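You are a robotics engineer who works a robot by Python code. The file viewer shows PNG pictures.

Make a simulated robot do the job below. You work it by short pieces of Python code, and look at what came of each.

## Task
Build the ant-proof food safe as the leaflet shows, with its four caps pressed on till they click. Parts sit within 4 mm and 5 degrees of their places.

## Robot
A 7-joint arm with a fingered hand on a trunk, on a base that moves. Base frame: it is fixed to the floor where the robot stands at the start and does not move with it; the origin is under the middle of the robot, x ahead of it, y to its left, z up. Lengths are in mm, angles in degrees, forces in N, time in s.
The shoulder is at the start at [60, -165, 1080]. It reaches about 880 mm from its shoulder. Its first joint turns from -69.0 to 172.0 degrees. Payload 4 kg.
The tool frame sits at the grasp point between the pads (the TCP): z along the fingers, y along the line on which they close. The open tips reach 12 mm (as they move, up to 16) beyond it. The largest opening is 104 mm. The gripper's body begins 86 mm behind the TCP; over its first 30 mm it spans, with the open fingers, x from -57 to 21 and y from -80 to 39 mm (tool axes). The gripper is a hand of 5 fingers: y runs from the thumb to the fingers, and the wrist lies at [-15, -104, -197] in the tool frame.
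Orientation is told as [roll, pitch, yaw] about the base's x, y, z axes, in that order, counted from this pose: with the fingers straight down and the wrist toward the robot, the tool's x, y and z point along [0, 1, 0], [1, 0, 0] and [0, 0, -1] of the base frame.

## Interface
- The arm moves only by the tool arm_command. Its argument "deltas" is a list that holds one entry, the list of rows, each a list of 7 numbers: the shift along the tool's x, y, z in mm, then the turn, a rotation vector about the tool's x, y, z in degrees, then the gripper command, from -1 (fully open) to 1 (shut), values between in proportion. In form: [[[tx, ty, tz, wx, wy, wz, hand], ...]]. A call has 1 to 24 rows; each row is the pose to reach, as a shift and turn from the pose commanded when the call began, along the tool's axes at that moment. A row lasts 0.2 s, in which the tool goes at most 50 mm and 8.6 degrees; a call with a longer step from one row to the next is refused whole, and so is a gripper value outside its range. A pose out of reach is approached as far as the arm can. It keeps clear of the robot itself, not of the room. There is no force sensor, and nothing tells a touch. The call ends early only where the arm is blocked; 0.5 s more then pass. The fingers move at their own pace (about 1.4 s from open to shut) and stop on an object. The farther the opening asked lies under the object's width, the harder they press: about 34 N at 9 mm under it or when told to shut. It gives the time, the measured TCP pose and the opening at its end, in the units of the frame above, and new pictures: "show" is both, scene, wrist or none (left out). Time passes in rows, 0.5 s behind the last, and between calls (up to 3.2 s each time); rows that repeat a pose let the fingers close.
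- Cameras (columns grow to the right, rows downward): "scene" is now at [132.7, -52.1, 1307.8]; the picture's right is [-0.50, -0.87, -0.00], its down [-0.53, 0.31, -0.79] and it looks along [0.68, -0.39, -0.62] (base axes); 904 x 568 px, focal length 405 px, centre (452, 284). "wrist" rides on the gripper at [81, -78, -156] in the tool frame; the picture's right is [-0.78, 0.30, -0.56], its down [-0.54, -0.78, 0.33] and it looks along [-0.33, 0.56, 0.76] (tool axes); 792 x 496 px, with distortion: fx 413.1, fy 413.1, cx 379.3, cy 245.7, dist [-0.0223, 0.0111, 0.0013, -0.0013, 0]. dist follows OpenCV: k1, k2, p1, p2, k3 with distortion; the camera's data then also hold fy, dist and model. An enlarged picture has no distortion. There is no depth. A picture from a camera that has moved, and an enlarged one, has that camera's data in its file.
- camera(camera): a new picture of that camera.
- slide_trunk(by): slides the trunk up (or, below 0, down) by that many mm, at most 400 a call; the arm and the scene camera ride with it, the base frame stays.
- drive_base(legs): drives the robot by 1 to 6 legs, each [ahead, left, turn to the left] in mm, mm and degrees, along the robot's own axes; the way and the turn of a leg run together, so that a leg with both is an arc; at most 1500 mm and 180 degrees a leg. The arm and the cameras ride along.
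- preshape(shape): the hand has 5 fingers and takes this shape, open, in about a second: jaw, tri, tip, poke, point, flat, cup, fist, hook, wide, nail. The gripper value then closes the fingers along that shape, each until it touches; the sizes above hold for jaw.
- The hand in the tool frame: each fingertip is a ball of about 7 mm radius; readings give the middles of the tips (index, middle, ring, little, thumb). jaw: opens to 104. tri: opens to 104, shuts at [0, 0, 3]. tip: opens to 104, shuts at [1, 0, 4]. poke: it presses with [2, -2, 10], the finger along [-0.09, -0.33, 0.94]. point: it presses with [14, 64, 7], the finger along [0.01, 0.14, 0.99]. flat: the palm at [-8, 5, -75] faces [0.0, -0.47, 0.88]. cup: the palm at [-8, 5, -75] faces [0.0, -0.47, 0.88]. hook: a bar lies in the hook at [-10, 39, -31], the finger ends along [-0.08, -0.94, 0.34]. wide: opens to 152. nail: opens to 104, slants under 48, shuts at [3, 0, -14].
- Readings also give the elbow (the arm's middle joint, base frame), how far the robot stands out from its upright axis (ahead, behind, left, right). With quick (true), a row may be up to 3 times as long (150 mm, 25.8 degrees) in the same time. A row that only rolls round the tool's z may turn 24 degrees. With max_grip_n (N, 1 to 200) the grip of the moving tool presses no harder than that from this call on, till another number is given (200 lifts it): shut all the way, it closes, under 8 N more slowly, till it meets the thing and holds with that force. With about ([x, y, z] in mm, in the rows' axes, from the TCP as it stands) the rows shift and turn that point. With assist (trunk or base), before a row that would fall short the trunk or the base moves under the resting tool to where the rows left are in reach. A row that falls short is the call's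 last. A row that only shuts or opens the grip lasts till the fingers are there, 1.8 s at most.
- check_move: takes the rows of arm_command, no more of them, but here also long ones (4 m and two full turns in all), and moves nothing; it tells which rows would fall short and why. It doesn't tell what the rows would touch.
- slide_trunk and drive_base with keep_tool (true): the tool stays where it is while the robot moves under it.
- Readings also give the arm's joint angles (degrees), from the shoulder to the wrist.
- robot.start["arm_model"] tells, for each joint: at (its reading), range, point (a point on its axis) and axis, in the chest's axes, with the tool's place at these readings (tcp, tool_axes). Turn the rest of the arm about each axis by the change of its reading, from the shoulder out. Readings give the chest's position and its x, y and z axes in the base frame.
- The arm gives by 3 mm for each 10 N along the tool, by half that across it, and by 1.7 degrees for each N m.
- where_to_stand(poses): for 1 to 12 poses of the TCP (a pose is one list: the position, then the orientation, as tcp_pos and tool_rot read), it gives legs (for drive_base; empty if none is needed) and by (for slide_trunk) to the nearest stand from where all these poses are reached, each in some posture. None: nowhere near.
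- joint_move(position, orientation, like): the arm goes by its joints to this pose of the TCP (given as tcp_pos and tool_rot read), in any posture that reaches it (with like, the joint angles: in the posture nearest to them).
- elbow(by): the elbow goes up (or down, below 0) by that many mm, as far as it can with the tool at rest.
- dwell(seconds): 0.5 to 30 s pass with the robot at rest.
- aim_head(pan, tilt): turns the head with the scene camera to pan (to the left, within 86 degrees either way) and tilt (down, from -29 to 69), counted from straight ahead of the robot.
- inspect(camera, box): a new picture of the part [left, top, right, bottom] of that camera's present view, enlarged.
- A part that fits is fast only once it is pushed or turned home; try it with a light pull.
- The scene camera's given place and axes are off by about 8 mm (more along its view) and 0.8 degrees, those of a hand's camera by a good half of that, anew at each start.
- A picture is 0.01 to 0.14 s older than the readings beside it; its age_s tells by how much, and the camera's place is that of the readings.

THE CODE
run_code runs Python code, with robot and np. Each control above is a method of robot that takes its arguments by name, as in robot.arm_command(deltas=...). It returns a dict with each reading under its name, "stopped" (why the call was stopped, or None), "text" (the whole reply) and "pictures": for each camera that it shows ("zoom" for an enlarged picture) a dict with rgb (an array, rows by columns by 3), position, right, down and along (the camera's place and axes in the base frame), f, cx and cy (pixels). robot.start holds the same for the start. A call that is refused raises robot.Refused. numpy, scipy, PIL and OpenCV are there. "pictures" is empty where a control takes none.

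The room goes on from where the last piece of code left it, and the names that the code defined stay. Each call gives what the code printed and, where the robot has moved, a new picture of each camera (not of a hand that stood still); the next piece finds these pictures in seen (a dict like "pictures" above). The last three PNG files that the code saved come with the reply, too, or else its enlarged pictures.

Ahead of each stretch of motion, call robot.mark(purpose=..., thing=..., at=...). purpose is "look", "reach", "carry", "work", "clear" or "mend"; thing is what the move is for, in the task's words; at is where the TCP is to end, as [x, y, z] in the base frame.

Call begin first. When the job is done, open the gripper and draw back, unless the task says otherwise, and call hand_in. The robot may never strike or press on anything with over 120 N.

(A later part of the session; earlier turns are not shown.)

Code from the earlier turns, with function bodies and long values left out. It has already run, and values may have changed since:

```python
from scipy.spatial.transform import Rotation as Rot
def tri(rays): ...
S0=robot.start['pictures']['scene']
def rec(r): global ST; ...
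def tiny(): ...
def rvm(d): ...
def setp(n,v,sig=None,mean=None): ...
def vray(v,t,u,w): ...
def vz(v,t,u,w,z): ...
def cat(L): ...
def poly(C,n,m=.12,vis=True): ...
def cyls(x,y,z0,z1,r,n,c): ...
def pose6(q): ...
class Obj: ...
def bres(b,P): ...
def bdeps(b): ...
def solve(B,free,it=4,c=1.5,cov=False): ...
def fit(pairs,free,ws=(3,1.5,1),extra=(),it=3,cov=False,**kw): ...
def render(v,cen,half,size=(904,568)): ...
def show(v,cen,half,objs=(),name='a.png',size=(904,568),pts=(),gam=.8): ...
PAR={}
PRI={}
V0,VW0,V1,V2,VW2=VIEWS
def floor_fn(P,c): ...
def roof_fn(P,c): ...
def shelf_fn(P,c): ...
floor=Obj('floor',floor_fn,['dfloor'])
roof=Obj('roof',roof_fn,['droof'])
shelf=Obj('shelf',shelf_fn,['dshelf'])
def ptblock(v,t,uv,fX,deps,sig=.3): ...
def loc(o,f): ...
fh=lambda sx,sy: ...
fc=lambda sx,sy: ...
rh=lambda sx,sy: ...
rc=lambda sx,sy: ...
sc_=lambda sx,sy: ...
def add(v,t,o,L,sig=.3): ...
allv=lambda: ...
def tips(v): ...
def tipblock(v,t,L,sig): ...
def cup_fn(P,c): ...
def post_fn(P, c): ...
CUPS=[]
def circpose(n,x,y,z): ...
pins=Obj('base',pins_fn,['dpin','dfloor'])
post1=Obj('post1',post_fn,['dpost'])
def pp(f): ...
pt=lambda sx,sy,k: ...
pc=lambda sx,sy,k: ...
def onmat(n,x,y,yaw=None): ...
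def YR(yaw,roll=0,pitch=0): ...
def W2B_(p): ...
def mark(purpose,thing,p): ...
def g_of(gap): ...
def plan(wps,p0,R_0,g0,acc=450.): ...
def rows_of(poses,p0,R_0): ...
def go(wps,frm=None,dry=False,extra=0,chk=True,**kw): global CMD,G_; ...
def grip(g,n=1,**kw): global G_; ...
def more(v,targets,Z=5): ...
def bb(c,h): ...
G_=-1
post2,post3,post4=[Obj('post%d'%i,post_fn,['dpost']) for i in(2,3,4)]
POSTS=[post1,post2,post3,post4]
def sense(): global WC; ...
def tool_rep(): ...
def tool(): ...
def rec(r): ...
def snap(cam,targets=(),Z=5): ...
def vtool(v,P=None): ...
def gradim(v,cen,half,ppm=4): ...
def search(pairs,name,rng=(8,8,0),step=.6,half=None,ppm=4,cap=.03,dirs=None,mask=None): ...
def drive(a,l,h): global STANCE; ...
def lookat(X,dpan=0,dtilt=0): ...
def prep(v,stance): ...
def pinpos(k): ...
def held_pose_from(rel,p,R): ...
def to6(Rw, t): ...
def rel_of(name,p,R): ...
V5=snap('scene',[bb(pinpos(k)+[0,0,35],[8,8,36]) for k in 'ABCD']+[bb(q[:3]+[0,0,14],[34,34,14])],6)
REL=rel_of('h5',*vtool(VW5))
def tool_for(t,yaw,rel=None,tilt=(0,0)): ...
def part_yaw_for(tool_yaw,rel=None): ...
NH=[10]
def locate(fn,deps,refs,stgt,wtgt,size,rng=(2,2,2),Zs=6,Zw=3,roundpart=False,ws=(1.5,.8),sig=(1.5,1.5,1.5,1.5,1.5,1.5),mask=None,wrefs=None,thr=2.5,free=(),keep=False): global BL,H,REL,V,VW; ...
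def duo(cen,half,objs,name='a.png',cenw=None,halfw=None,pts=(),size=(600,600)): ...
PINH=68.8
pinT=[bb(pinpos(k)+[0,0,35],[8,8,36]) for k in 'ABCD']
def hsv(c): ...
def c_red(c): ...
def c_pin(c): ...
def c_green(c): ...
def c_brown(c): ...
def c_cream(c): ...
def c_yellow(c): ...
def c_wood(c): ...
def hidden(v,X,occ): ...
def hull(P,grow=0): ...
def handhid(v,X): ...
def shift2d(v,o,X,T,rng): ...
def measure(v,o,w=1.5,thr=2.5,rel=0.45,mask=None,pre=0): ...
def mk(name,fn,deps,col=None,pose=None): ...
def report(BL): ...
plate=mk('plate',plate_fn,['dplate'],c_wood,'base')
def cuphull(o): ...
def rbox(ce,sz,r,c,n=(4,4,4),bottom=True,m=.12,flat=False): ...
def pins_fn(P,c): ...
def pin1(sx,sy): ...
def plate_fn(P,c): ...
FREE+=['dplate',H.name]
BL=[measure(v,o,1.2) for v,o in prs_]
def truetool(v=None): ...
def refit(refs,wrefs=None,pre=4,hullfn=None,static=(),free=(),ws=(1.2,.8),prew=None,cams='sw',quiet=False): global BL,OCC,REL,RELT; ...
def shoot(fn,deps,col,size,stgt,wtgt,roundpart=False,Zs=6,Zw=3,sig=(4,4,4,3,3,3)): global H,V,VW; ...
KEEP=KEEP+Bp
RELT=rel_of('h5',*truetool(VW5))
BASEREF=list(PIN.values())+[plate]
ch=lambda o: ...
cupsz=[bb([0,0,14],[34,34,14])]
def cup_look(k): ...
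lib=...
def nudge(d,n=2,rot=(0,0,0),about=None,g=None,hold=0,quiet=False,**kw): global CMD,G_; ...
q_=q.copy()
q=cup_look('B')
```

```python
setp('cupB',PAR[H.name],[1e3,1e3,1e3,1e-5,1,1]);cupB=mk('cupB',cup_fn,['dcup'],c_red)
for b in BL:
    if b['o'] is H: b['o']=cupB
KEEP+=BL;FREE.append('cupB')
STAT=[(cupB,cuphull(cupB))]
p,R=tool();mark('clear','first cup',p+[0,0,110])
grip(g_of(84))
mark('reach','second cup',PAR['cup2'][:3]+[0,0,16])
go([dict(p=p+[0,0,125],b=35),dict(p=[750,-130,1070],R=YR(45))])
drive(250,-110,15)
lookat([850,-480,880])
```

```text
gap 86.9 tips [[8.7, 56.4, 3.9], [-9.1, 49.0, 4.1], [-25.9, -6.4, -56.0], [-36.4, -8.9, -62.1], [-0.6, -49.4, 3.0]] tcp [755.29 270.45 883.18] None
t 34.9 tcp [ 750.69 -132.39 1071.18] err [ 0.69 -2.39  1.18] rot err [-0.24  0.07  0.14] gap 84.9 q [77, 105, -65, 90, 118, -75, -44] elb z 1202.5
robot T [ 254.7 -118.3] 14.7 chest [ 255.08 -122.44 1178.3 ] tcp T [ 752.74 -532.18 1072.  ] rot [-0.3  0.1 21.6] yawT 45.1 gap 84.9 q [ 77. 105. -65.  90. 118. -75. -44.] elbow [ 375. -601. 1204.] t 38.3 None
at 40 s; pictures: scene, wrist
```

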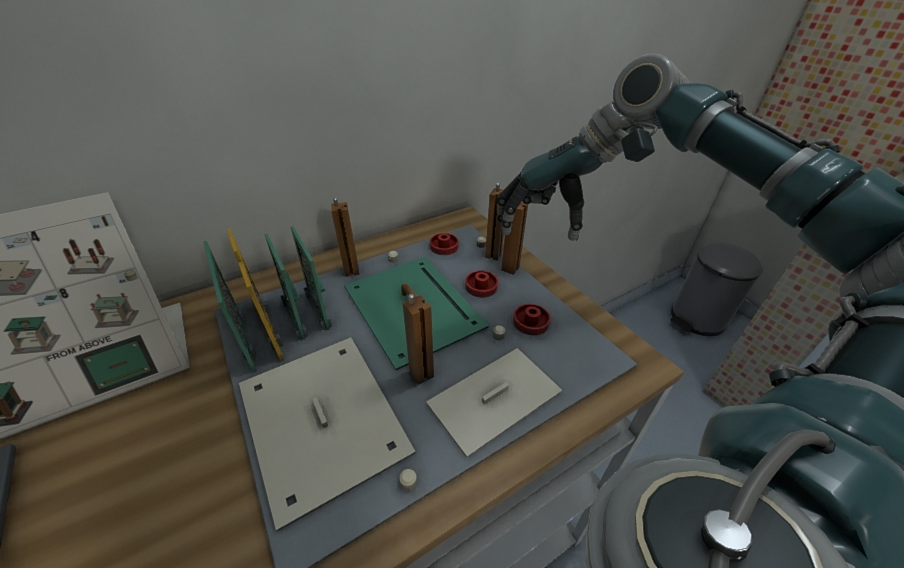

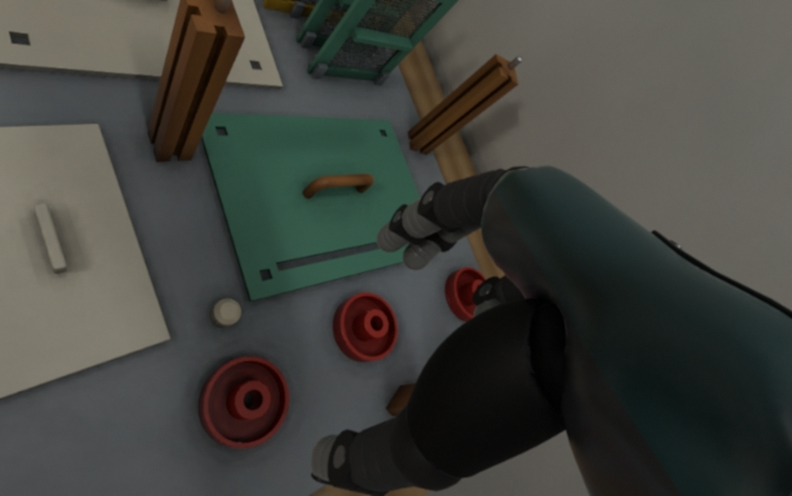

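```python
for o in CUPS:o.col=c_red
roof.col=c_green;floor.col=c_cream;shelf.col=c_cream
for o in POSTS:o.col=c_brown
def posthull(o):
    R,t=o.RT();return hull(bb([0,0,80],[15,15,80])@R.T+t,1)
MATOCC=[(o,posthull(o)) for o in POSTS]
def obb(o,c,h):
    R,t=o.RT();return bb(c,h)@R.T+t
roofT=[obb(roof,[0,0,0],[125,95,0])];shelfT=[obb(shelf,[0,0,0],[95,54,0])];floorT=[obb(floor,[0,0,0],[125,95,0])]
def cupT(o): return [obb(o,[0,0,14],[34,34,14])]
def terr(): return truetool()[0]-tool()[0],np.degrees(Rot.from_matrix(truetool()[1]@tool()[1].T).as_rotvec())
def fix(w):
    """turn a true target into one for the reported frame"""
    pt,Rt=truetool();p,R=tool();w=dict(w)
    if 'p' in w: w['p']=np.array(w['p'],float)-(pt-p)
    if 'R' in w: w['R']=R@Rt.T@w['R']
    return w
c=CUPS[1];old=PAR[c.name].copy();onmat(c.name,*old[:2])
shoot(None,None,None,None,roofT+shelfT+floorT+cupT(c)+cupT(CUPS[2]),roofT+shelfT+cupT(c)+cupT(CUPS[2]),Zs=4,Zw=2.5)
refit([roof,shelf,floor,c,CUPS[2],post1],[roof,shelf,c,CUPS[2],post1,post2],static=MATOCC,free=[c.name]);print(PAR[c.name]-old,terr())
KEEP+=BL
c2=PAR[c.name][:3].copy()
go([fix(dict(p=c2+[0,0,50],R=YR(45),g=g_of(82)))])
shoot(None,None,None,None,shelfT+cupT(c),roofT+shelfT+cupT(c),Zs=4,Zw=2)
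refit([shelf,c],[roof,shelf,c],static=MATOCC,free=[c.name]);print(PAR[c.name]-old,terr(),truetool()[0]-PAR[c.name][:3]);tiny()
```

```text
s:roof:94:0.4 s:shelf:40:0.1 s:floor:80:0.2 s:cup2:76:0.2 s:cup3:75:0.2 s:post1:57:0.3 w:roof:74:0.6 w:shelf:25:0.4 w:cup2:76:0.4 w:cup3:76:0.2 w:post1:58:0.2 w:post2:72:0.5
views [-0.01  0.   -0.03 -0.05  0.41 -0.25] [ 0.01  0.09 -0.08  0.34 -0.84  1.06]
[ 0.05 -0.05 -0.01  0.    0.    0.  ] (array([ 1.33,  0.76, -0.15]), array([-0.06, -0.1 ,  0.04]))
t 41.9 tcp [ 752.84 -553.74  907.18] err [ 1.75  1.07 -0.96] rot err [-0.31 -0.19  0.12] gap 83.2 q [71, 104, -89, 88, 129, -51, -64] elb z 1196.1
s:shelf:40:0.4 s:cup2:76:0.3 w:roof:67:0.6 w:shelf:14:0.8 w:cup2:75:0.5
views [-0.04  0.04  0.06 -0.19 -0.08  0.07] [ 0.25 -0.1   0.22  0.19  0.18 -0.29]
[-0.43 -0.01 -0.01  0.    0.    0.  ] (array([-0.2 ,  0.62,  0.14]), array([0.34, 0.05, 0.01])) [ 0.71  0.9  49.32]
at 42 s; pictures: scene, wrist, t.png
```

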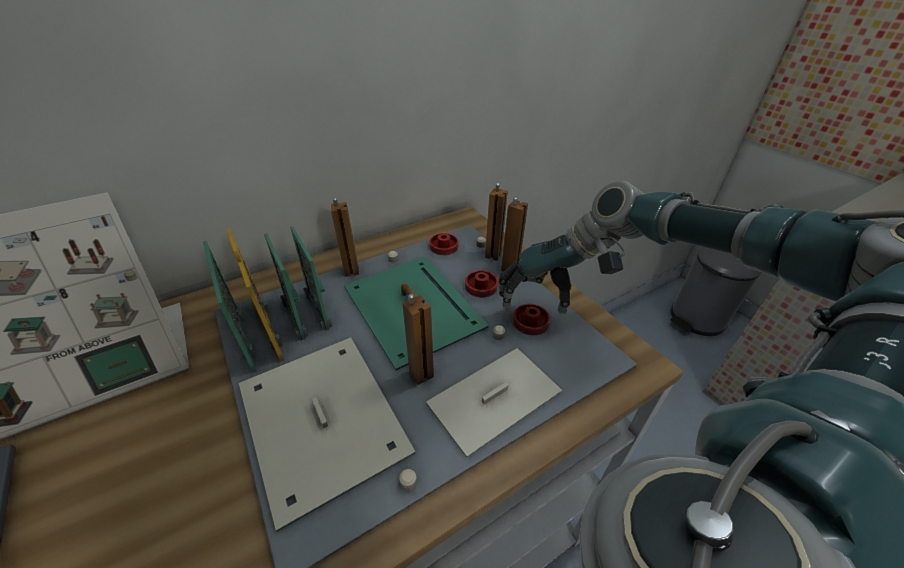

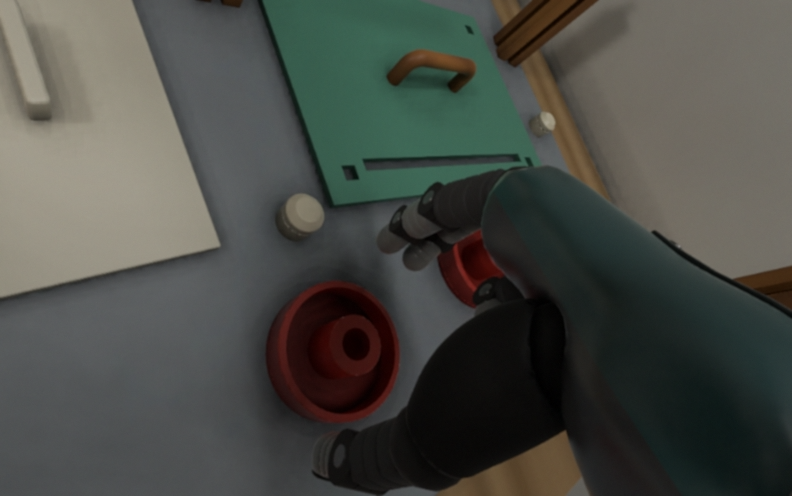

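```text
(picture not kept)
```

```python
KEEP+=BL
def grab_cup(c,yaw,dz=16,tilt=(0,0)):
    global REL,RELT
    cp=PAR[c.name][:3].copy();R=YR(yaw,*tilt)
    go([dict(fix(dict(p=cp+[0,0,dz]-R@[1,2.5,0],R=R)),v=70)])
    grip(1,max_grip_n=18)
    RELT=REL=(R.T,R.T@np.array([0,0,-dz])+[1,3,0])
grab_cup(c,45)
mark('carry','second cup',pinpos('A')+[0,0,17])
p,R=tool()
go([dict(p=p+[0,0,110],b=50,v=160),dict(p=[750,-330,1075],b=30),dict(p=[750,-60,1075],R=YR(75))])
drive(250,290,15)
lookat([820,360,900])
shoot(cup_fn,['dcup'],c_red,cupsz,pinT,pinT,roundpart=True)
q=refit(BASEREF,hullfn=ch,static=STAT,pre=6)
duo(q[:3],70,[pins,H],'a.png');
```

```text
t 42.9 tcp [ 750.64 -555.66  873.94] err [-0.43  1.45  0.08] rot err [0.11 0.09 0.22] gap 83.2 q [70, 102, -94, 86, 133, -47, -69] elb z 1195.2
gap 65.5 tips [[8.2, 38.4, 4.1], [-8.6, 40.2, 4.9], [-24.9, -7.2, -55.1], [-36.3, -7.8, -61.4], [-0.5, -40.8, 2.7]] tcp [ 750.44 -555.8   874.26] None
t 48.9 tcp [ 751.17  -62.19 1075.29] err [ 1.17 -2.19  0.29] rot err [ 0.33  0.36 -0.61] gap 58.3 q [81, 50, -62, 111, 92, -75, 0] elb z 1153.0
robot T [243.9 279.7] 15.7 chest [ 251.32  279.93 1181.5 ] tcp T [ 745.18  347.9  1076.9 ] rot [ 0.3 -0.3 52.3] yawT 75.8 gap 58.3 q [ 81.  50. -62. 111.  92. -75.   0.] elbow [ 637.  -40. 1155.] t 51.9 None
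s:pinA:25:0.2 s:pinB:16:0.3 s:pinC:28:0.2 s:pinD:28:0.1 s:plate:25:0.2 w:pinA:25:0.3 w:pinB:1:0.0 w:pinC:15:0.1 w:pinD:7:2.5 w:plate:8:0.2 s:h16:73:0.6 w:h16:61:0.7
views [ 0.05  0.03 -0.01 -0.03 -0.02  0.18] [-0.05  0.11 -0.15  0.37 -1.17  1.17]
part [ 744.2   348.56 1060.48   30.74    1.18    0.1 ] sd [0.18 0.1  0.16 0.   0.11 0.09] in hand [ 0.34 -0.32 16.69] moved [-0.66 -3.32  0.69] [-0.53  0.88  0.05]
at 53 s; pictures: scene, wrist, a.png
```

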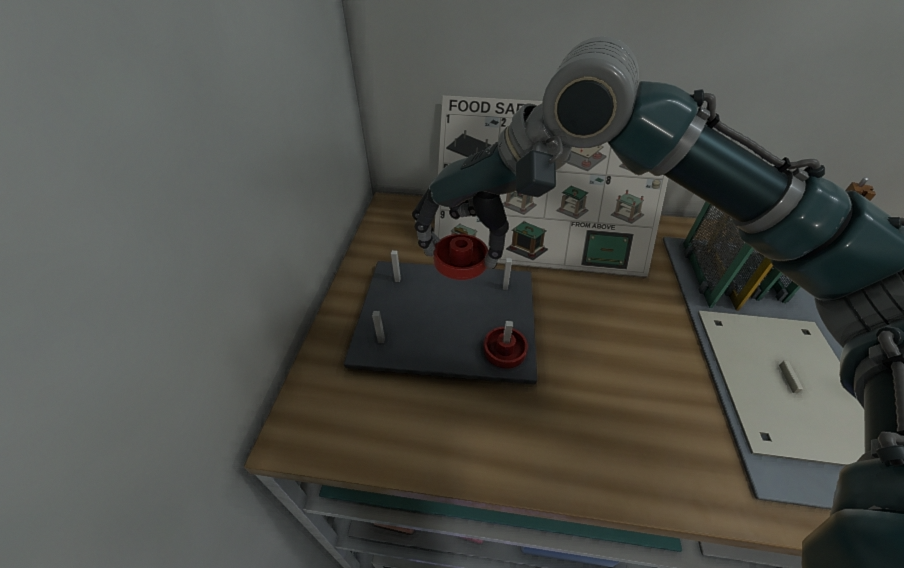

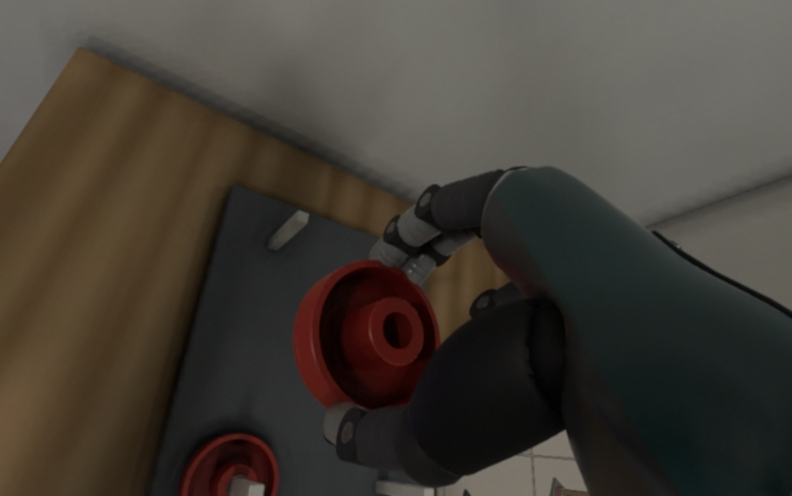

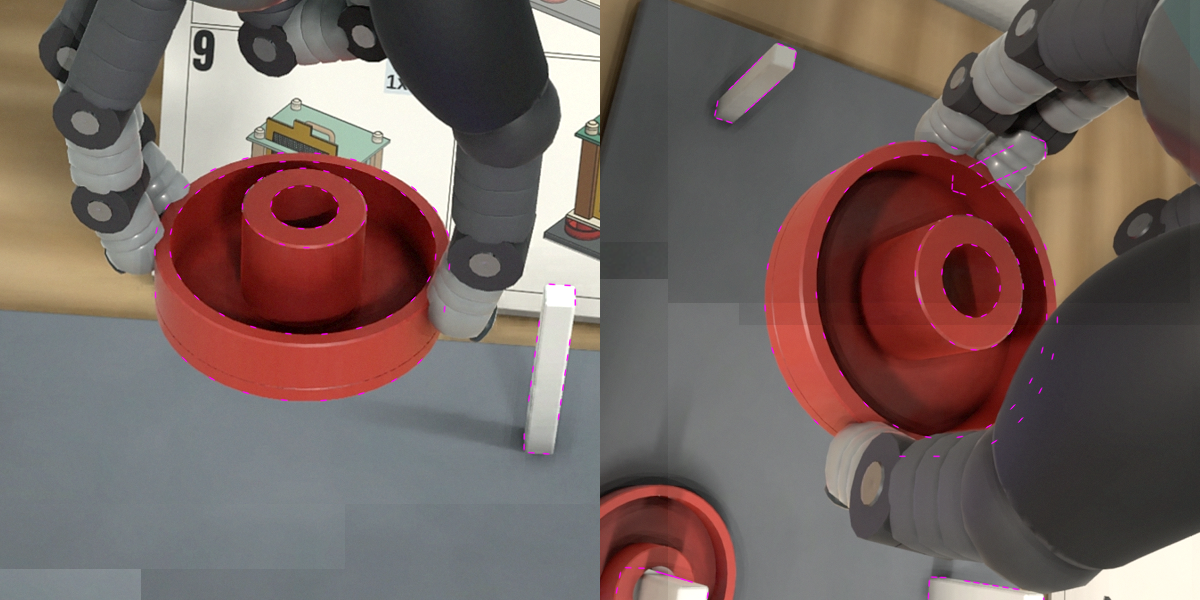

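```python
def cup_look(k):
    shoot(cup_fn,['dcup'],c_red,cupsz,pinT,pinT,roundpart=True)
    q=refit(BASEREF,hullfn=ch,static=STAT);print('offset',q[:3]-pinpos(k)-[0,0,PINH]);return q
def cup_hover(k,yaw):
    tg=pinpos(k)+[0,0,PINH+10];py=part_yaw_for(yaw)
    go([dict(tool_for(tg+[0,0,45],py),b=25),dict(tool_for(tg,py),v=70)])
    return cup_look(k)
def steer(q,xy,z,yaw=None,level=True,n1=2,zmid=None,v=20):
    """first the side error, during the first part of the way down, then straight down to z"""
    yaw=q[3] if yaw is None else yaw;tl=(0,0) if level else q[4:6]
    zm_=q[2]-(q[2]-z)*.4 if zmid is None else zmid
    go([dict(tool_for([xy[0],xy[1],zm_],yaw,tilt=tl),v=v*.7),dict(tool_for([xy[0],xy[1],z],yaw,tilt=tl),v=v)])
q=cup_hover('A',95);duo(q[:3]-[0,0,20],80,[pins,H,plate],'a.png');
```

```text
t 56.3 tcp [747.05 470.68 962.41] err [ 0.63 -2.89 -0.29] rot err [-0.13 -0.07 -0.07] gap 56.8 q [73, 30, -70, 95, 87, -68, -20] elb z 1099.6
s:pinA:12:0.2 s:pinB:16:0.2 s:pinC:26:0.2 s:plate:22:0.2 w:pinA:3:0.9 w:pinD:4:0.2 w:plate:2:3.7 s:h17:73:0.3 w:h17:62:0.6
views [ 0.05  0.01 -0.03 -0.15  0.13  0.4 ] [-0.38 -0.38 -0.54  2.95 -2.94  0.91]
part [748.63 472.84 946.98  49.93  -0.56   0.99] sd [0.22 0.12 0.26 0.   0.14 0.12] in hand [-0.59 -0.01 16.72] moved [-0.93  0.32  0.02] [0.32 0.29 0.25]
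offset [ 1.93 -1.94 11.04]
at 56 s; pictures: scene, wrist, a.png
```

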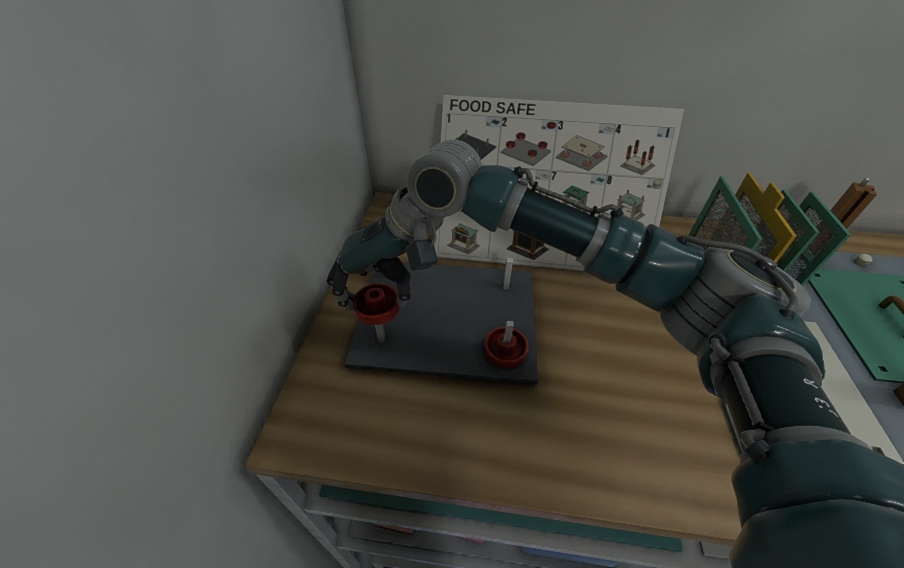

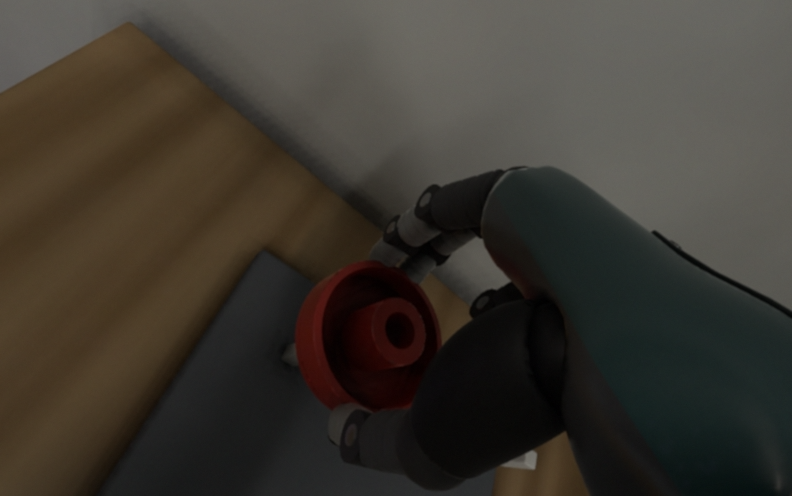

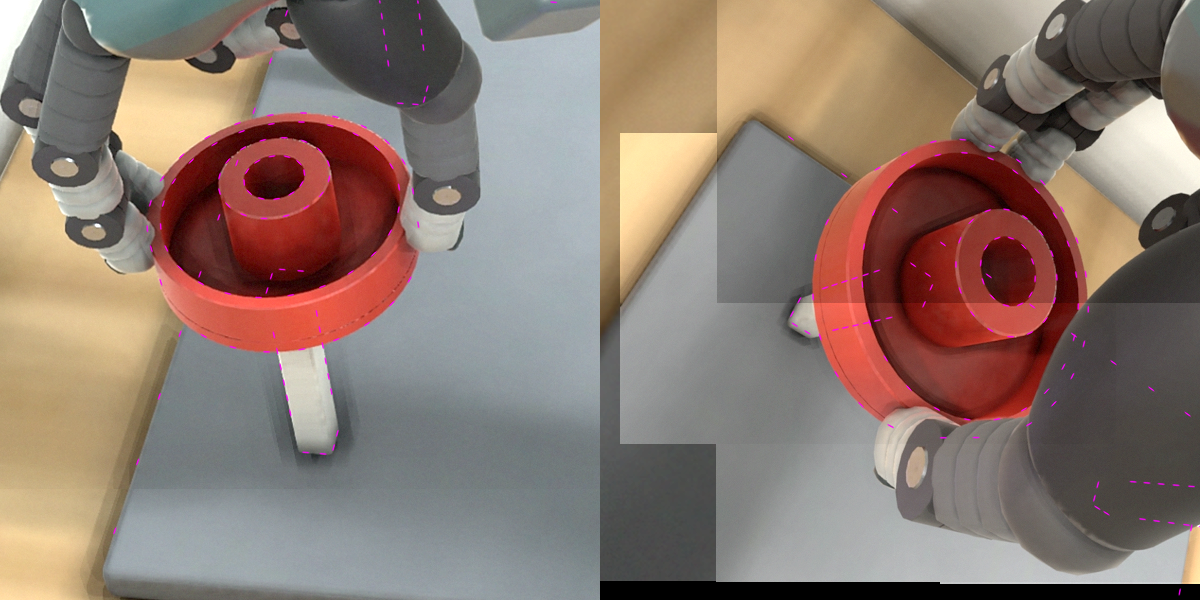

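```python
def plate2_fn(P,c):
    L,W,t,ox,oy,r=P['dplate'];return rbox((ox,oy,-t/2),(L,W,t),r,c,(40,36,0),bottom=False,m=.025)
plate2=mk('plate2',plate2_fn,['dplate'],c_wood,'base')
def pin2(sx,sy):
    def f(P,c):
        s,h,r=P['dpin'];hx,hy=P['dfloor'][2:4];return rbox((sx*hx/2,sy*hy/2,h/2),(s,s,h),r,c,(4,4,22),m=.2,flat=True) if 0 else cat([rbox((sx*hx/2,sy*hy/2,h/2),(s,s,h),r,c,(4,4,0),m=.25,flat=True),rbox((sx*hx/2,sy*hy/2,h/2),(s,s,h),r,c,(0,0,22),m=.04,flat=True)])
    return f
PIN2={k:mk('pin'+k,pin2(*s),['dpin','dfloor'],c_pin,'base') for k,s in dict(A=(1,1),B=(-1,1),C=(-1,-1),D=(1,-1)).items()}
HANDPOLY=np.array([[478,215],[492,172],[550,160],[660,225],[792,290],[792,496],[585,496],[562,430],[530,448],[490,468],[450,492],[400,478],[400,440],[412,375],[470,312],[465,270]],np.int32)
BASEREF=list(PIN2.values())+[plate2]
n='v%d'%VW['id'];PAR[n][:]=0;PRI[n]=(np.zeros(6),np.array([.18,.18,.18,1.8,1.8,1.8]))
q=refit(BASEREF,hullfn=ch,static=STAT);print('offset',q[:3]-pinpos('A')-[0,0,PINH])
show(VW,pinpos('A')+[20,0,20],130,BASEREF+[H],'a.png',(900,800));
```

```text
s:pinA:24:0.2 s:pinB:33:0.2 s:pinC:57:0.2 s:plate2:76:0.2 w:pinA:8:0.2 w:pinD:14:0.1 w:plate2:9:0.1 s:h17:73:0.4 w:h17:62:0.5
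views [ 0.05  0.01 -0.03 -0.24  0.11  0.37] [-0.01  0.14 -0.1   1.75 -1.77  1.06]
part [748.77 473.11 946.87  49.93  -0.27   0.66] sd [0.15 0.1  0.19 0.   0.13 0.1 ] in hand [-0.51 -0.17 16.57] moved [ 0.09 -0.17 -0.14] [ 0.26  0.02 -0.29]
offset [ 2.06 -1.68 10.94]
at 56 s; pictures: a.png
```

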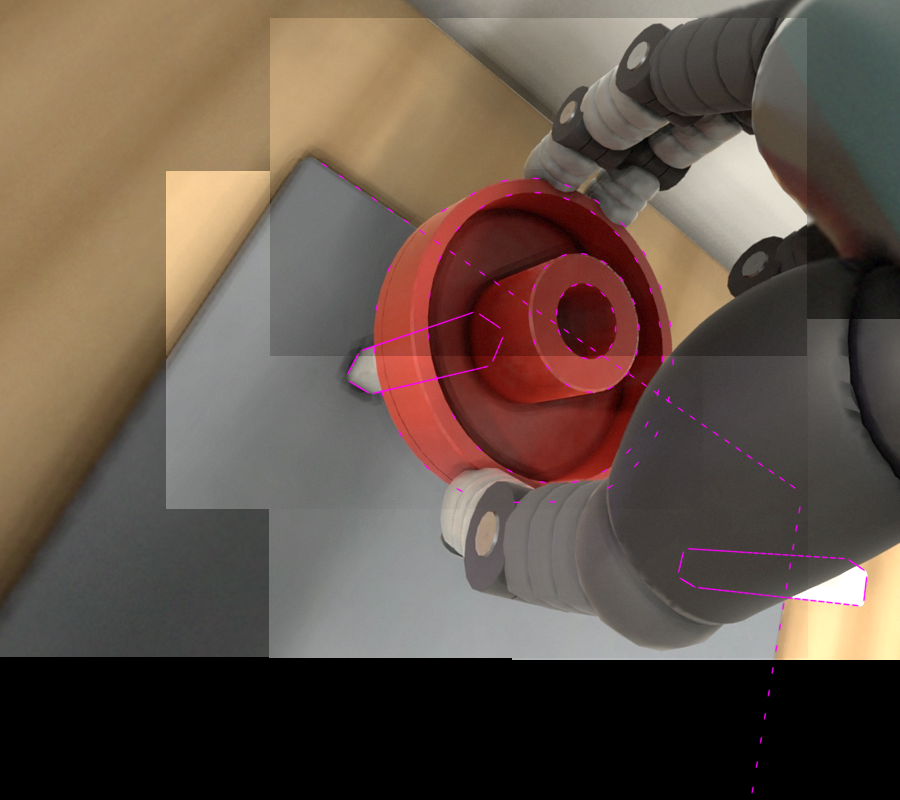

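```python
KEEP+=BL;FREE.append(H.name)
def shoot(fn,deps,col,size,stgt,wtgt,roundpart=False,Zs=6,Zw=3,sig=(4,4,4,3,3,3)):
    global V,VW,H
    own=[];H=None
    if fn:
        p,R=tool();q=held_pose_from(REL,p,R);NH[0]+=1;n='h%d'%NH[0];s=np.array(sig,float)
        if roundpart:s[3]=1e-5
        setp(n,q,s);H=mk(n,fn,deps,col);Rw,t=H.RT();own=[x@Rw.T+t for x in size]
    V=snap('scene',list(stgt)+own,Zs);VW=snap('wrist',list(wtgt)+own,Zw)
    PRI['v%d'%VW['id']]=(np.zeros(6),np.array([.18,.18,.18,1.8,1.8,1.8]))
k='A';steer(q,pinpos(k),pinpos(k)[2]+PINH-2.5)
q=cup_look(k);tiny()
```

```text
t 57.6 tcp [743.95 474.58 949.07] err [-0.97  2.4   0.13] rot err [ 0.06 -0.07 -0.01] gap 56.8 q [71, 30, -70, 95, 86, -66, -20] elb z 1090.1
s:pinA:14:0.2 s:pinB:33:0.2 s:pinC:58:0.2 s:plate2:73:0.2 w:pinD:32:0.1 w:plate2:7:0.3 s:h18:73:0.4 w:h18:63:0.5
views [ 0.06  0.01 -0.03 -0.16  0.22  0.43] [-0.01 -0.02 -0.09  2.82 -0.77  1.  ]
part [746.41 476.41 933.61  49.92   0.02  -0.02] sd [0.35 0.17 0.37 0.   0.13 0.11] in hand [-0.18 -0.35 16.56] moved [ 0.33 -0.17 -0.02] [-0.06 -0.06  0.04]
offset [-0.29  1.62 -2.32]
at 58 s; pictures: scene, wrist, t.png
```

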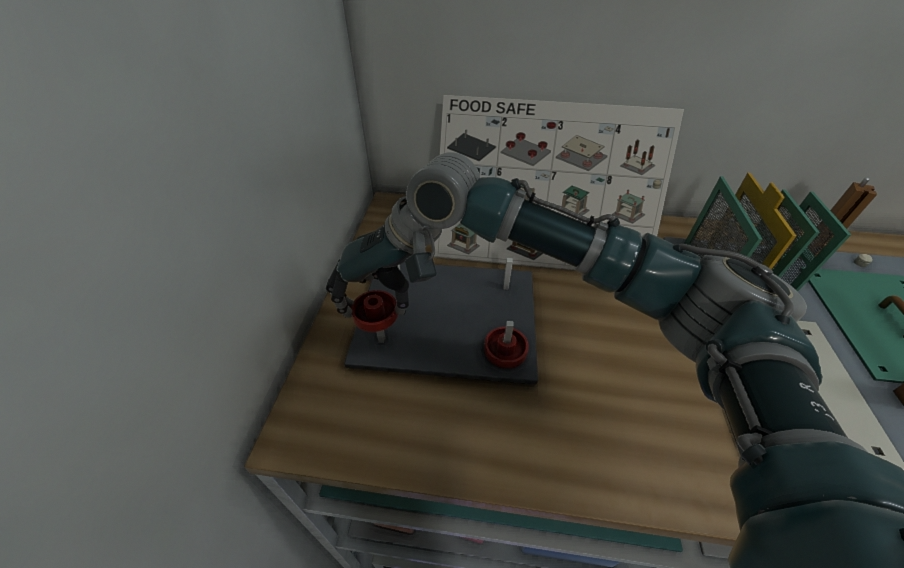

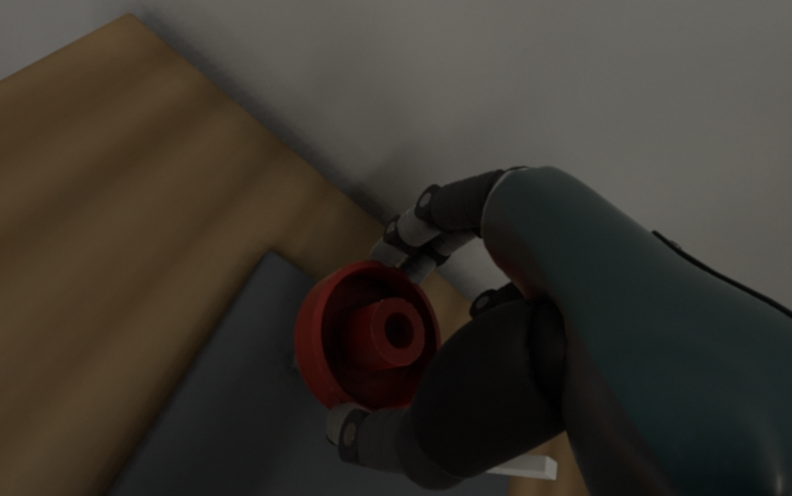

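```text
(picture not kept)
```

```python
def cup_down(q,k):
    pp=pinpos(k);go([dict(tool_for([pp[0],pp[1],q[2]-5],q[3]),v=18),dict(tool_for(pp+[0,0,.6],q[3]),v=60)])
    return cup_look(k)
q=cup_down(q,k);tiny()
```

```text
t 59.7 tcp [745.55 473.34 882.7 ] err [ 1.31  0.38 -0.49] rot err [-0.08  0.01 -0.  ] gap 57.1 q [66, 30, -73, 93, 82, -60, -24] elb z 1059.6
s:pinA:22:0.2 s:pinB:34:0.2 s:pinC:39:0.9 s:plate2:41:0.2 w:pinA:17:0.1 w:pinD:18:0.2 w:plate2:7:0.1 s:h19:67:0.4 w:h19:48:0.7
views [ 0.04  0.01 -0.05 -0.06 -0.05  0.43] [ 0.01  0.32 -0.1   0.98 -1.36  0.9 ]
part [746.72 475.2  866.96  49.92   0.03  -0.24] sd [0.16 0.13 0.22 0.   0.14 0.13] in hand [ 0.19 -0.48 16.68] moved [ 0.37 -0.13  0.13] [-0.06  0.1  -0.09]
offset [  0.02   0.41 -68.98]
at 60 s; pictures: scene, wrist, t.png
```

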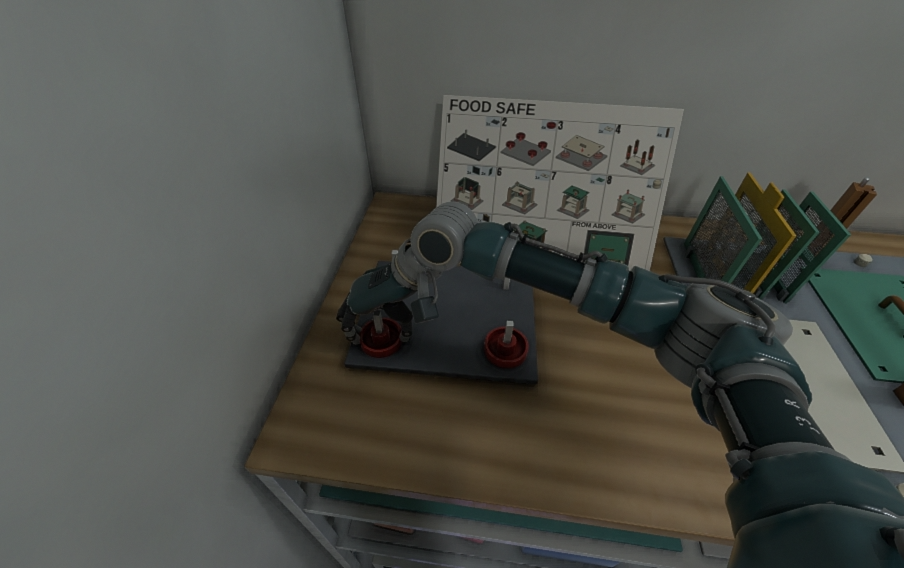

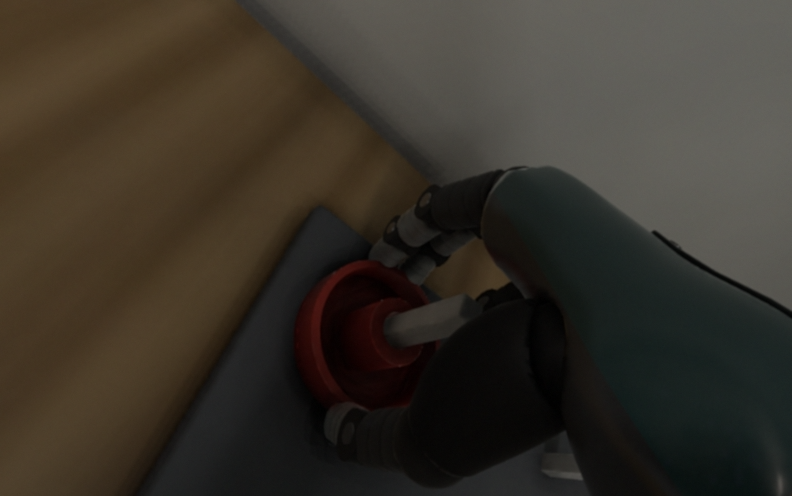

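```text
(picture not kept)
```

```python
def keep_as(name,fn,deps,col,sig,hullfn=None):
    global KEEP
    setp(name,PAR[H.name],sig);o=mk(name,fn,deps,col)
    for b in BL:
        if b['o'] is H: b['o']=o
    KEEP+=BL;FREE.append(name)
    if hullfn: STAT.extend([(o,e) for e in hullfn(o)])
    return o
cupA=keep_as('cupA',cup_fn,['dcup'],c_red,[1e3,1e3,1e3,1e-5,1,1],ch)
p,R=tool();mark('clear','second cup',p+[0,0,110])
grip(g_of(82))
c=CUPS[2];mark('reach','third cup',PAR[c.name][:3]+[0,0,16])
go([dict(p=p+[0,0,130],b=40),dict(p=[790,-100,1090],R=YR(15))])
drive(250,-130,15)
lookat([900,-480,880])
old=PAR[c.name].copy();onmat(c.name,*old[:2])
shoot(None,None,None,None,roofT+shelfT+cupT(c)+cupT(CUPS[3])+[obb(o,[0,0,90],[15,15,90]) for o in (post3,post4)]+[bb([1130,-500,858],[40,100,0])],roofT+cupT(c),Zs=4,Zw=2.5)
refit([roof,shelf,c,post1,post3,post4],[roof,shelf,c,post1,post2],static=MATOCC,free=[c.name]);print(PAR[c.name]-old,terr())
KEEP+=BL
tt=show(V,[1100,-500,870],130,CUPS[2:],'a.png',pts=[[a,l,855] for a in(1110,1130,1150,1170) for l in(-450,-550)])
```

```text
gap 82.2 tips [[8.7, 47.7, 3.7], [-7.7, 48.1, 4.2], [-25.0, -6.5, -56.2], [-37.1, -8.3, -62.6], [-0.5, -49.5, 3.2]] tcp [745.6  473.49 882.24] None
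t 65.6 tcp [ 788.71 -100.34 1089.03] err [-1.29 -0.34 -0.97] rot err [-0.18  0.33 -0.05] gap 82.2 q [73, 103, -58, 101, 97, -67, 0] elb z 1210.3
robot T [ 249.5 -122.4] 15.3 chest [ 252.92 -128.51 1182.3 ] tcp T [ 789.74 -509.44 1092.  ] rot [-0.2  0.3 -8.8] yawT 14.7 gap 82.2 q [ 73. 103. -58. 101.  96. -67.   0.] elbow [ 387. -607. 1211.] t 69.0 None
s:roof:94:0.4 s:shelf:40:0.1 s:cup3:75:0.3 s:post1:54:0.3 s:post3:51:0.1 s:post4:57:0.1 w:roof:95:0.6 w:shelf:9:0.5 w:cup3:76:0.2 w:post1:15:1.0 w:post2:39:0.4
views [-0.03 -0.01 -0.04 -0.24  0.2  -0.34] [-0.07 -0.06 -0.08  0.51  1.38 -0.14]
[-0.2   0.13  0.09  0.    0.    0.  ] (array([-0.91, -1.35, -0.18]), array([-0.04,  0.1 ,  0.04]))
at 70 s; pictures: scene, wrist, a.png
```

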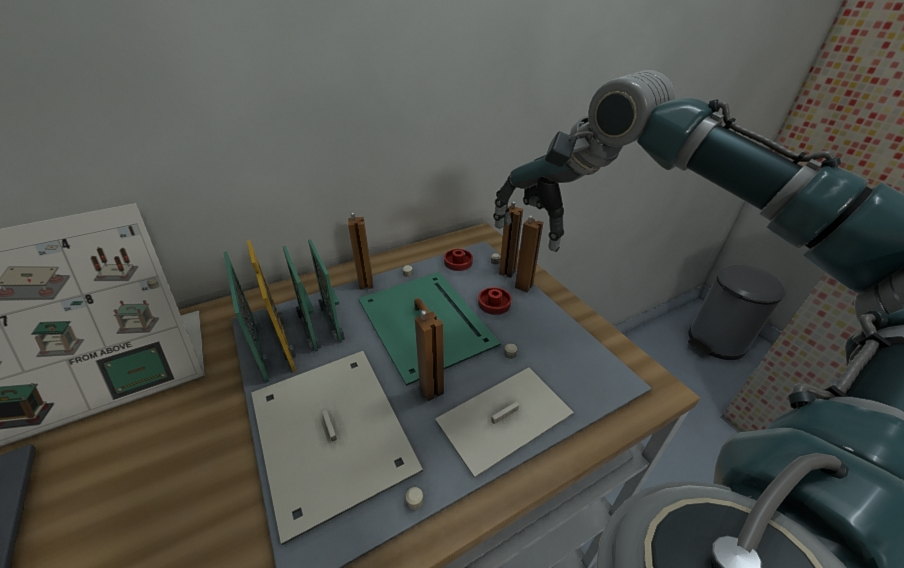

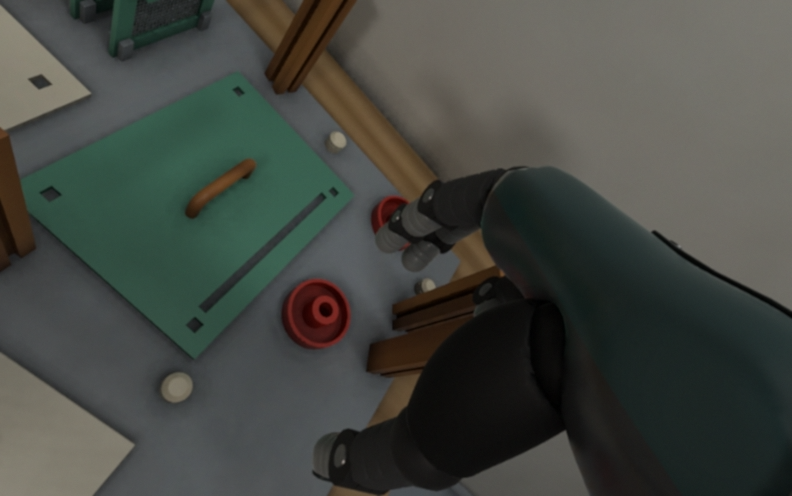

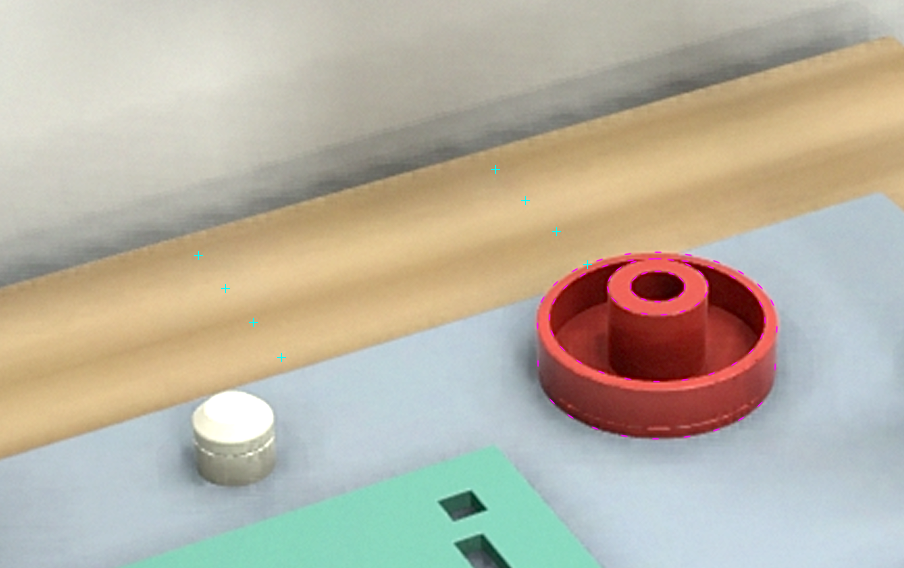

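```python
c3=PAR[c.name][:3].copy()
go([fix(dict(p=c3+[-10,14,130],R=YR(15),b=50)),fix(dict(p=c3+[-2,0,52],v=120))])
shoot(None,None,None,None,roofT+cupT(c)+[obb(post4,[0,0,130],[40,40,60])],roofT+cupT(c),Zs=4,Zw=2)
refit([roof,c,post1],[roof,c,post2],static=MATOCC,free=[c.name]);print(PAR[c.name]-old,terr(),truetool()[0]-PAR[c.name][:3])
show(V,[890,-570,980],150,[post3,post4],'a.png');
```

```text
t 72.6 tcp [ 883.03 -531.48  909.6 ] err [-1.73 -0.41 -0.57] rot err [-0.22  0.09  0.07] gap 82.2 q [59, 88, -70, 80, 98, -42, -12] elb z 1174.0
s:roof:94:0.4 s:cup3:76:0.3 s:post1:54:0.4 w:roof:54:0.3 w:cup3:76:0.5
views [-0.04  0.01  0.02 -0.03  0.08 -0.33] [ 0.03 -0.13 -0.13  0.12  0.52 -0.13]
[-0.41  0.19  0.09  0.    0.    0.  ] (array([-0.41, -0.16, -0.16]), array([0.01, 0.09, 0.16])) [-3.02  0.73 51.45]
at 73 s; pictures: scene, wrist, a.png
```

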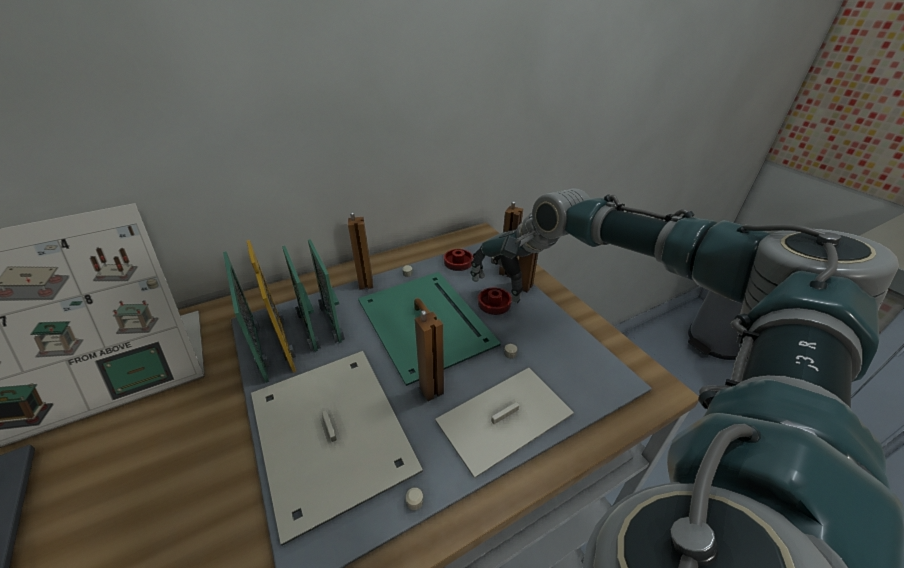

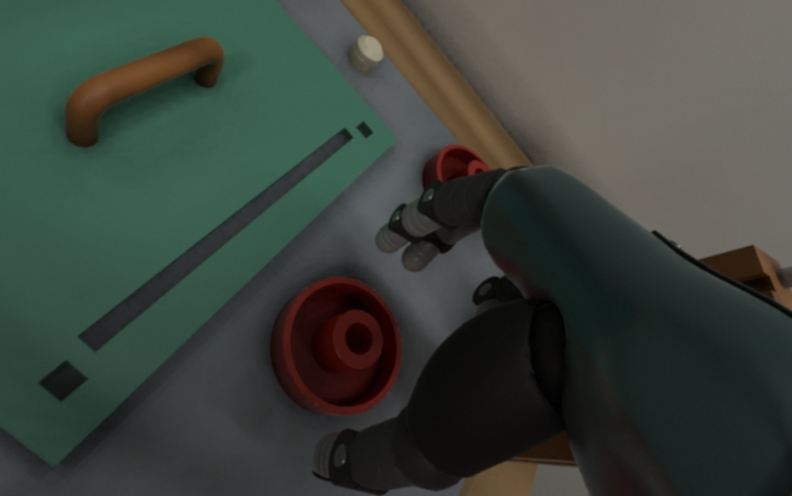

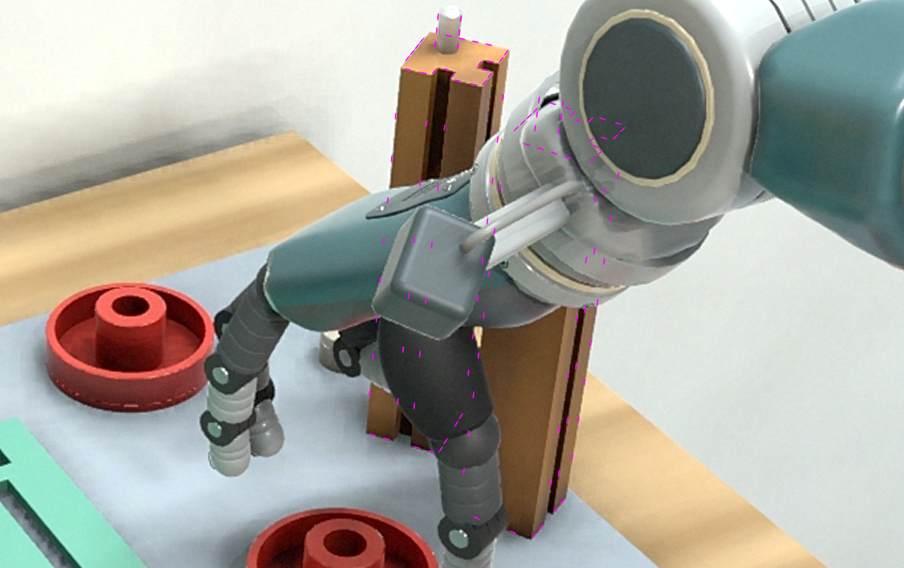

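```python
print('leaflet',tri([vray(V5,V5['full'],439,95),vray(V0,S0,202.5,88)])[0],tri([vray(V5,V5['full'],680,107),vray(V0,S0,400,83.5)])[0],vz(V5,V5['full'],431,256,858),vz(V5,V5['full'],647,273,858))
def grab_cup(c,yaw,dz=16,tilt=(0,0)):
    global REL,RELT
    cp=PAR[c.name][:3].copy();R=YR(yaw,*tilt)
    go([dict(fix(dict(p=cp+[0,0,dz]-R@[.5,1,0],R=R)),v=70)])
    grip(1,max_grip_n=18)
    RELT=REL=(R.T,R.T@np.array([0,0,-dz])+[.5,1,0])
grab_cup(c,15)
mark('carry','third cup',pinpos('D')+[0,0,17])
p,R=tool()
go([dict(p=p+[-2,6,50],v=120,b=20),dict(p=p+[-40,40,215],b=60),dict(p=[800,-30,1090],R=YR(70))])
drive(250,290,15)
lookat([820,360,900])
shoot(cup_fn,['dcup'],c_red,cupsz,pinT,pinT,roundpart=True)
q=refit(BASEREF,hullfn=ch,static=STAT,pre=6)
duo(q[:3],70,[pins,H],'a.png');
```

```text
leaflet [1126.63  427.02 1113.61] [1122.76    6.41 1114.8 ] [970.17 425.84 858.  ] [974.76   4.62 858.  ]
t 74.5 tcp [ 884.87 -533.23  873.41] err [-0.34 -0.28 -0.75] rot err [ 0.21  0.09 -0.25] gap 82.2 q [56, 86, -72, 78, 100, -37, -13] elb z 1158.9
gap 58.6 tips [[8.7, 37.8, 3.9], [-9.5, 38.1, 3.7], [-24.8, -6.8, -60.8], [-35.6, -7.8, -66.3], [-0.2, -37.8, 2.8]] tcp [ 884.87 -533.28  873.37] None
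t 80.8 tcp [ 798.32  -27.05 1091.33] err [-1.68  2.95  1.33] rot err [ 0.22 -0.08 -0.02] gap 58.1 q [83, 41, -62, 100, 87, -77, 2] elb z 1159.5
robot T [254.  285.3] 14.8 chest [ 260.19  282.37 1183.5 ] tcp T [ 803.86  375.7  1091.  ] rot [-0.3  0.3 46.2] yawT 69.7 gap 58.1 q [ 83.  41. -62. 100.  87. -77.   2.] elbow [ 669.    4. 1158.] t 83.8 None
s:pinA:34:0.2 s:pinB:34:0.2 s:pinC:55:0.1 s:pinD:59:0.1 s:plate2:109:0.2 w:pinA:24:0.2 w:pinD:27:0.1 w:plate2:40:0.2 s:h20:72:0.5 w:h20:61:0.6
views [ 0.07  0.02 -0.04 -0.16  0.4   0.31] [-0.04  0.14 -0.06  1.05 -1.55  0.1 ]
part [ 804.91  374.5  1075.27   54.8    -0.69    0.37] sd [0.2  0.09 0.15 0.   0.1  0.1 ] in hand [-0.57 -0.52 15.87] moved [-1.07 -1.52 -0.13] [ 0.31 -0.14 -0.02]
at 85 s; pictures: scene, wrist, a.png
```

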